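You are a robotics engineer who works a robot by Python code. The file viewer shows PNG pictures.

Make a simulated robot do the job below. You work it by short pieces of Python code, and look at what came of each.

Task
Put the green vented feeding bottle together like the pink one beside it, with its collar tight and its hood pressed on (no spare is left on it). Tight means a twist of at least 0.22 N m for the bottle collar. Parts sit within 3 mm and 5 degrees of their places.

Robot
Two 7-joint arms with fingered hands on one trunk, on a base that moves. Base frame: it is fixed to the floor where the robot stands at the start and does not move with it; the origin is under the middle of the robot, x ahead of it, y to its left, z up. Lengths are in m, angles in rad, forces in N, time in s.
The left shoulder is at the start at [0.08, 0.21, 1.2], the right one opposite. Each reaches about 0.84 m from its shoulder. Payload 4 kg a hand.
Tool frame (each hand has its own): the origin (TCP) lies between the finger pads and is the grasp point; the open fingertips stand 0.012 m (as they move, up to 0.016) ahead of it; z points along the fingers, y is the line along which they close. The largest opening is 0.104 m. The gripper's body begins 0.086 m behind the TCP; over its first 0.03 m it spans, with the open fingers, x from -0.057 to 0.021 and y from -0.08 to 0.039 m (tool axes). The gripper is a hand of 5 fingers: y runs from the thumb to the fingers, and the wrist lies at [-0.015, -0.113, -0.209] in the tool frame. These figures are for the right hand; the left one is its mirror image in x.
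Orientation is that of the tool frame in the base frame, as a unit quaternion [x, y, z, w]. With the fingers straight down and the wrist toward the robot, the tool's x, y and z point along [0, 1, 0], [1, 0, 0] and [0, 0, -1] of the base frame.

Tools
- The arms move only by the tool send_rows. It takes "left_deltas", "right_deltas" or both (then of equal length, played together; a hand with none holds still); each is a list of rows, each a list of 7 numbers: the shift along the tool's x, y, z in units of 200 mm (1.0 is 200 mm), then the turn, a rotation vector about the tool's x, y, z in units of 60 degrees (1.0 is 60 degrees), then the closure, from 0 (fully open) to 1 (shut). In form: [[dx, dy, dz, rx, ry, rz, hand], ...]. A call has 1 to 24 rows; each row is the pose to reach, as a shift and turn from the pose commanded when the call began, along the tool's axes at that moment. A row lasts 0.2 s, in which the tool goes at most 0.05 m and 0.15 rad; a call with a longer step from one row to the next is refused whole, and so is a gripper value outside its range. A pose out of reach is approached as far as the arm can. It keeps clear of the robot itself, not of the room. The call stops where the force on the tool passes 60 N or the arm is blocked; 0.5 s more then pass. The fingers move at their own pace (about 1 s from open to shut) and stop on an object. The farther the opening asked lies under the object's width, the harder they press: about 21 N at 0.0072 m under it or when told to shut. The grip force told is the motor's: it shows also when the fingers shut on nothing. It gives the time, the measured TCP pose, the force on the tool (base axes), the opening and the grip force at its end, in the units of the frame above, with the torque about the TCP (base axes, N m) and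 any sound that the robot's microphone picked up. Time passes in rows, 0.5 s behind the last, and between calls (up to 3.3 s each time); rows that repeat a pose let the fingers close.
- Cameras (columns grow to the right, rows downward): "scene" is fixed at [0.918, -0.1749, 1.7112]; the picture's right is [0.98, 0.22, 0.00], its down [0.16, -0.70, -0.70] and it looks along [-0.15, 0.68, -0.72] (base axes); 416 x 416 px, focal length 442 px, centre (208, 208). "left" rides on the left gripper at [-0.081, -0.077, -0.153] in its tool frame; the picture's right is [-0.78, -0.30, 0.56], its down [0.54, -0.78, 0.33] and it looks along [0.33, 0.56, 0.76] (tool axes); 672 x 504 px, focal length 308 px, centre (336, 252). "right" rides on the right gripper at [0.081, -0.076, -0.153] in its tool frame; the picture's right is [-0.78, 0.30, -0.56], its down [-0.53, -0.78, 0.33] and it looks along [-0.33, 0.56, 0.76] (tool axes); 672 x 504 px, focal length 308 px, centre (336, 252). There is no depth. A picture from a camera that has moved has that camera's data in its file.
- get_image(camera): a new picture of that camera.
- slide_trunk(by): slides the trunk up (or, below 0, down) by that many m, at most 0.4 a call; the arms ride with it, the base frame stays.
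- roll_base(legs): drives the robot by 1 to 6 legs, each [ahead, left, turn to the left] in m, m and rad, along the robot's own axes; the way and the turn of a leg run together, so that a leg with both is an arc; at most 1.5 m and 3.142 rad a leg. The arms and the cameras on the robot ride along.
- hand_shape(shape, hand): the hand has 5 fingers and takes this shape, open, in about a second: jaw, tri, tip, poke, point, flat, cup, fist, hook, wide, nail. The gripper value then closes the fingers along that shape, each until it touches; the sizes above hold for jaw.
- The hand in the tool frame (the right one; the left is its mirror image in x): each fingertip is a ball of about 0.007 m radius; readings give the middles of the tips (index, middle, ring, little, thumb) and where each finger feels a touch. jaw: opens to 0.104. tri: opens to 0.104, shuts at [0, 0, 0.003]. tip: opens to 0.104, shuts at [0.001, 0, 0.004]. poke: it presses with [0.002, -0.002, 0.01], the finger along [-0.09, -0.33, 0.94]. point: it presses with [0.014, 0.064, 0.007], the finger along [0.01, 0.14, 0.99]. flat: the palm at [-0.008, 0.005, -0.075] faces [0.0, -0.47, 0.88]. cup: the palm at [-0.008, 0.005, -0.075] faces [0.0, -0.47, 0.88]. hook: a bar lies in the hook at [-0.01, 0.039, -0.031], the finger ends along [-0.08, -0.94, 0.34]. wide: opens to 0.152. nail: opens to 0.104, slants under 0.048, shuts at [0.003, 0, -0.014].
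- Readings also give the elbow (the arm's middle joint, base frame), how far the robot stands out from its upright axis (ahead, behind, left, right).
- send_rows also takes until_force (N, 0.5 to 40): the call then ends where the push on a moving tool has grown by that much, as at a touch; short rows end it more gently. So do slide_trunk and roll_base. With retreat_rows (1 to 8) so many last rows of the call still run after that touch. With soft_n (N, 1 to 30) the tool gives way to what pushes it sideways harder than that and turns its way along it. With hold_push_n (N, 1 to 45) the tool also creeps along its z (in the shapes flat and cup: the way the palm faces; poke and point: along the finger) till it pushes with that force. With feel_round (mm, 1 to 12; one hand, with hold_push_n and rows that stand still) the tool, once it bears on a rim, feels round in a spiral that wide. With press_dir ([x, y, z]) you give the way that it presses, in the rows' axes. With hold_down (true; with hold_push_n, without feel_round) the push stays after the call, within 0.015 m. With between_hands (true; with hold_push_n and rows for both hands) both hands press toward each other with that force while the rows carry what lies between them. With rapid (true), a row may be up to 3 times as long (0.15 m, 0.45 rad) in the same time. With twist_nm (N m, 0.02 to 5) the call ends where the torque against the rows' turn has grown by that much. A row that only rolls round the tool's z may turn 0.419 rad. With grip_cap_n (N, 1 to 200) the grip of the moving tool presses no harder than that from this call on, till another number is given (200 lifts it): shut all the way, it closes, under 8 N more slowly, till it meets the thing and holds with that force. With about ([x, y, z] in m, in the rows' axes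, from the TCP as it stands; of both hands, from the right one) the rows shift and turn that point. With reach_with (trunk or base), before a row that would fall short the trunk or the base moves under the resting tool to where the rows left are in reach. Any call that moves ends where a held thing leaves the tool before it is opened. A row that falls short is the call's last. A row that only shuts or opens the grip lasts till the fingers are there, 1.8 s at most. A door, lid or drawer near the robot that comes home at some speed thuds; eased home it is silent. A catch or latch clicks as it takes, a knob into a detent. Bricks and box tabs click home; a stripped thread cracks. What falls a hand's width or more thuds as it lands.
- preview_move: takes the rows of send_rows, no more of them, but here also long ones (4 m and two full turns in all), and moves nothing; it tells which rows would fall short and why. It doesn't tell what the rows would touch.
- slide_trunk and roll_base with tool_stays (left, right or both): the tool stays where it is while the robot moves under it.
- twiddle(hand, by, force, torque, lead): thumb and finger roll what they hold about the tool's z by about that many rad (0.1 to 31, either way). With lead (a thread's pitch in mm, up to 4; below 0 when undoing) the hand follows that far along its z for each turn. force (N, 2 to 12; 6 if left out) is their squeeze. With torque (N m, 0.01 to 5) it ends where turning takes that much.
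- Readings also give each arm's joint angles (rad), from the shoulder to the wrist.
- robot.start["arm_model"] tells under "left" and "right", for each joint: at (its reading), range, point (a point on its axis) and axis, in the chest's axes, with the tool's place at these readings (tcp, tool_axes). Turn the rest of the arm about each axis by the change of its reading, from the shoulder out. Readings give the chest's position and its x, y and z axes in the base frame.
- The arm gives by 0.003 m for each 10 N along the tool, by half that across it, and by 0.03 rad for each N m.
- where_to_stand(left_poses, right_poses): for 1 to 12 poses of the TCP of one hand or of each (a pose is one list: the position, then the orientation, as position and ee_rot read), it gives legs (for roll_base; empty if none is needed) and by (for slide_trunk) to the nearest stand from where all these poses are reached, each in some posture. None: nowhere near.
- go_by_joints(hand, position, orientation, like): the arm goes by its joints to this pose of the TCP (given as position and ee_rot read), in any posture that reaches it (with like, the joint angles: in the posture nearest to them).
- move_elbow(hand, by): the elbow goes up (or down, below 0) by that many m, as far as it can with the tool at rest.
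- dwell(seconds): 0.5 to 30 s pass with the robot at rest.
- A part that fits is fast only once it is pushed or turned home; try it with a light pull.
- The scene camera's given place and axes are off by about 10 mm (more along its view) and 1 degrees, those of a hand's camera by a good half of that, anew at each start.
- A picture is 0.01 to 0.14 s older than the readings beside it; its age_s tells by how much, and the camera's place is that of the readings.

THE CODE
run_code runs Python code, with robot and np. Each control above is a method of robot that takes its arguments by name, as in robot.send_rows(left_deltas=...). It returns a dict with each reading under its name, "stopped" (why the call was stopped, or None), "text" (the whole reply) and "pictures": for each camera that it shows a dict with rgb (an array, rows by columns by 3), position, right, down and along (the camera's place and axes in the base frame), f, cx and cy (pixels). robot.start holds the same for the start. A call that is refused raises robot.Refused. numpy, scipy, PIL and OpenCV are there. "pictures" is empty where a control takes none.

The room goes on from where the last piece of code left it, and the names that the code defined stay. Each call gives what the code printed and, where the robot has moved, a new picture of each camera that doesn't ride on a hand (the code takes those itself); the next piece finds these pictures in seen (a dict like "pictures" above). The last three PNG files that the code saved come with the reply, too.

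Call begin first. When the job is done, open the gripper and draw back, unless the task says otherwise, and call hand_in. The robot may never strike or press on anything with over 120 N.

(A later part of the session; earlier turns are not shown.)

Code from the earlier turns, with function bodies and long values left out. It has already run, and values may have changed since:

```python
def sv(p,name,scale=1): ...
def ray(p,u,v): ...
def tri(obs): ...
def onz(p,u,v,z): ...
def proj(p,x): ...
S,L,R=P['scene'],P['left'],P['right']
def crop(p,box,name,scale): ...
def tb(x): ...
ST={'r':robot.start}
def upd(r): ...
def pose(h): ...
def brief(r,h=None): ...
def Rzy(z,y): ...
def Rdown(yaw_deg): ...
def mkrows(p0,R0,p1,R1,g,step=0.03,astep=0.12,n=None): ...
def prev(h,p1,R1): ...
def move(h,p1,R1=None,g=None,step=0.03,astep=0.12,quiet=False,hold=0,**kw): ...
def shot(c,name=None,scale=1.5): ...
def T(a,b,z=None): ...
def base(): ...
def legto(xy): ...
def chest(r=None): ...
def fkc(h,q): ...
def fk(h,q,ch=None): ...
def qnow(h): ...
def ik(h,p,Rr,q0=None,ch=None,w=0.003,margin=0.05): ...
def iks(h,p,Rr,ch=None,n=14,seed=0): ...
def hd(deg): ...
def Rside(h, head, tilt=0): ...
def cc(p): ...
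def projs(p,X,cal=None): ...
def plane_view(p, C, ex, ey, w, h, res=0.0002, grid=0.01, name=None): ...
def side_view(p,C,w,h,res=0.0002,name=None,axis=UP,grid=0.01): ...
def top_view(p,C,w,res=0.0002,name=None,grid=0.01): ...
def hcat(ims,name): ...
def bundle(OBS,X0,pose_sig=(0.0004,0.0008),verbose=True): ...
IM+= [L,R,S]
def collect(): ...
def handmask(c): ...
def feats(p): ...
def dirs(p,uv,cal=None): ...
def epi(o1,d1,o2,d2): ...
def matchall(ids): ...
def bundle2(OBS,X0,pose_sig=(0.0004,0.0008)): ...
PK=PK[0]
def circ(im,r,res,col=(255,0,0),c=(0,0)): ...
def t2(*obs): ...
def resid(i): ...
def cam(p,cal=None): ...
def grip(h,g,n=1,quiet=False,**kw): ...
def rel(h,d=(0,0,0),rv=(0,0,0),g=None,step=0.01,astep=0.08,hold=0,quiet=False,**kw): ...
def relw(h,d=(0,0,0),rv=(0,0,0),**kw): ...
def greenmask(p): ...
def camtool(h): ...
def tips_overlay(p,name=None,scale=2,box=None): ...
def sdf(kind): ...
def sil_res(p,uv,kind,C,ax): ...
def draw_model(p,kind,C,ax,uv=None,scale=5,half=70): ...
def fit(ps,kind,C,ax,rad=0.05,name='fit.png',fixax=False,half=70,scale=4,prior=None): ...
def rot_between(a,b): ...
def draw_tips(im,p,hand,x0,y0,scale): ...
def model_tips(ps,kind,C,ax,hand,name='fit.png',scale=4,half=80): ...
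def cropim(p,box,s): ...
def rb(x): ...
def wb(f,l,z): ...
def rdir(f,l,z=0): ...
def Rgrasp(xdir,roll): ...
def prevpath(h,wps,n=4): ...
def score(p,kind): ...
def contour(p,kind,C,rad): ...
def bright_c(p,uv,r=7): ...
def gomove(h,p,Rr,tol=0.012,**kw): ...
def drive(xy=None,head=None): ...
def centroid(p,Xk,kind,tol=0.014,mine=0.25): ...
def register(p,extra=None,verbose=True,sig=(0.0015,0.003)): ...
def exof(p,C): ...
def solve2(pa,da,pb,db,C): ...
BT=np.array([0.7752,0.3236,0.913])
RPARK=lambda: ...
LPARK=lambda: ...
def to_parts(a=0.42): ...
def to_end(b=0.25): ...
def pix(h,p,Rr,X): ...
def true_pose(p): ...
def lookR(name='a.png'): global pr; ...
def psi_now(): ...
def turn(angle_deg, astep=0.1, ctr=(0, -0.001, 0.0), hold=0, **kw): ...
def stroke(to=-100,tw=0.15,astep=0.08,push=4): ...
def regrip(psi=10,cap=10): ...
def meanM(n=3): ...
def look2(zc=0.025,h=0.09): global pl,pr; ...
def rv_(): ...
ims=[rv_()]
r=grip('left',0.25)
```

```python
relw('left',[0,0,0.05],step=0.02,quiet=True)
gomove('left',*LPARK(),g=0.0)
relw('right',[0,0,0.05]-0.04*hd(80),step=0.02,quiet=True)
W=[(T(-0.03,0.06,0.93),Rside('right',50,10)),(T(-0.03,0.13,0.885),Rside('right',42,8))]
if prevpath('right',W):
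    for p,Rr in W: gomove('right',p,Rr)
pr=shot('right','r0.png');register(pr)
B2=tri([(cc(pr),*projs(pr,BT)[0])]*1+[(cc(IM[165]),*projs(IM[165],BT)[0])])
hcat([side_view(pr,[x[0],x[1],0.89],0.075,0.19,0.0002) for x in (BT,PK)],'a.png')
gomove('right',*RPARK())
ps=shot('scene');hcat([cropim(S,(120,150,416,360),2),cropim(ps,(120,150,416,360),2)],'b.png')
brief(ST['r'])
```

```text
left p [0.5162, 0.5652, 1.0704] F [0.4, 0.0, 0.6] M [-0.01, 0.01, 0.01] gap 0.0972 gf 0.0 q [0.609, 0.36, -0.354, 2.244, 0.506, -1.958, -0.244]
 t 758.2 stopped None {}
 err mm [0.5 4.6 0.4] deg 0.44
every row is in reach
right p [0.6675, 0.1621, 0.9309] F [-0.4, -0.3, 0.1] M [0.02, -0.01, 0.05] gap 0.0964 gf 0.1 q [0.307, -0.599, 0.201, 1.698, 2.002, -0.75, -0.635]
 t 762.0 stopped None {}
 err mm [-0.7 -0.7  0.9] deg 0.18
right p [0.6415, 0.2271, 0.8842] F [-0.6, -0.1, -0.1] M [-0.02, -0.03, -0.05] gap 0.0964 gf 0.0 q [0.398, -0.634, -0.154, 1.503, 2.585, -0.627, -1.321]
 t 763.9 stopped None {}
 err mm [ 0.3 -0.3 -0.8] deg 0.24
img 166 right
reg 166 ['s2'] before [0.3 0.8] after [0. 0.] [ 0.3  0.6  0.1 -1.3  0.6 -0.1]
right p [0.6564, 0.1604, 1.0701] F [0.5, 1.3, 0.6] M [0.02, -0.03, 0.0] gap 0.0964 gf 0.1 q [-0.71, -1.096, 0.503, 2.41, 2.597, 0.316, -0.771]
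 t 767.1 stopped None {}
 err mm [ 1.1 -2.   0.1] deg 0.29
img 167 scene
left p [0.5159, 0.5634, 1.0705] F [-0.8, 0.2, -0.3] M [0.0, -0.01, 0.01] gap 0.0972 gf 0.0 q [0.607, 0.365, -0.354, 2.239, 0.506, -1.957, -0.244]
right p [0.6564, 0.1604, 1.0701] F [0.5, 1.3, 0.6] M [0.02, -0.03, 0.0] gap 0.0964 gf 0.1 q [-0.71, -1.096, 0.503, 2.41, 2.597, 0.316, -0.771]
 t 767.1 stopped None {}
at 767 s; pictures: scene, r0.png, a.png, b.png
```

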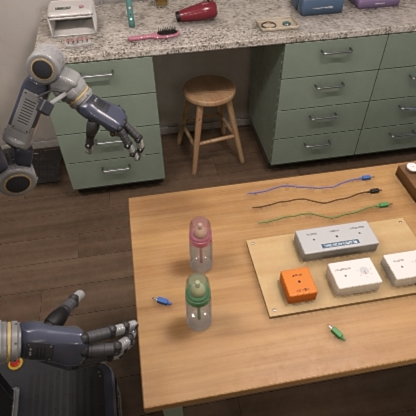

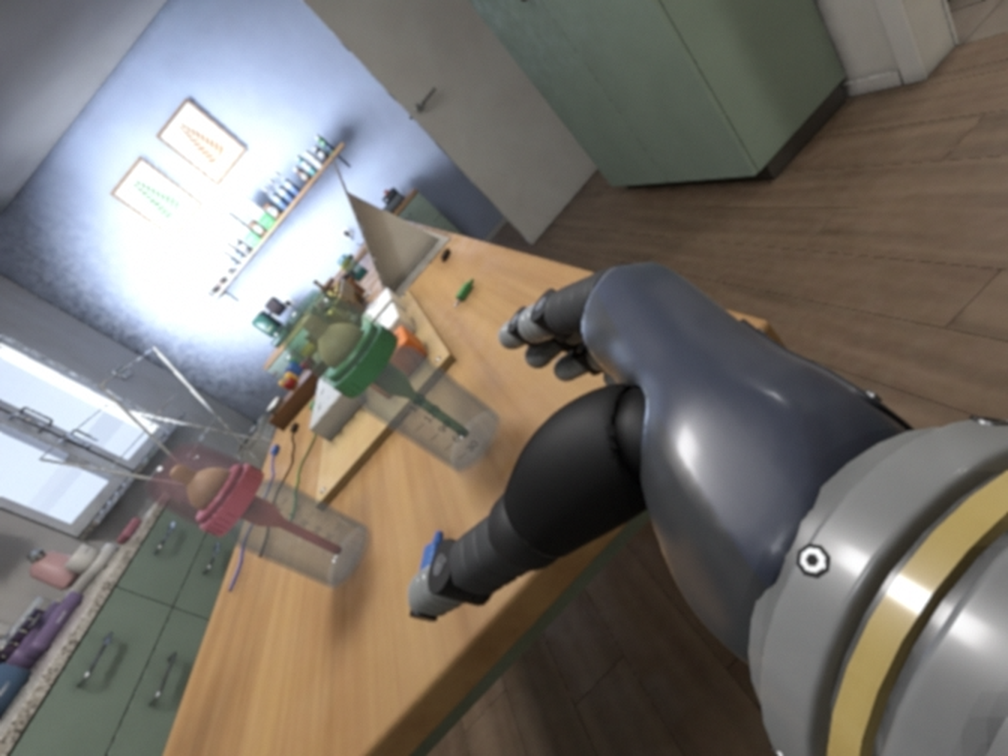

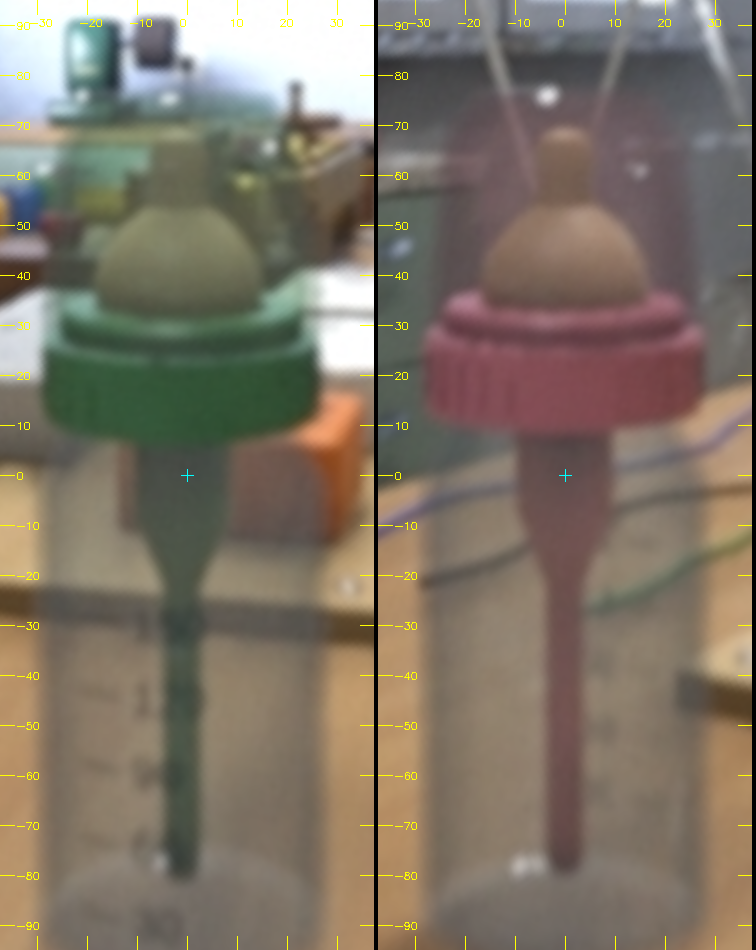

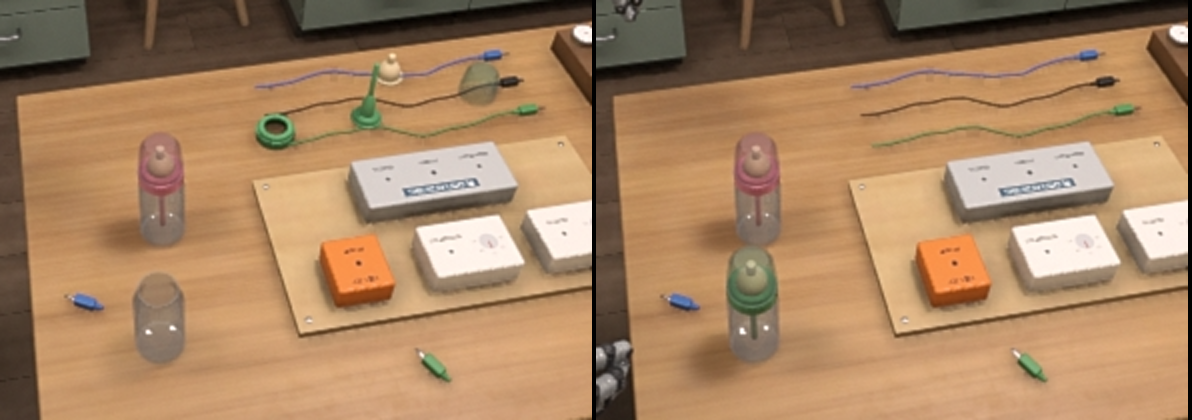

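Request:
hand_in()

```text
Handed in.
```

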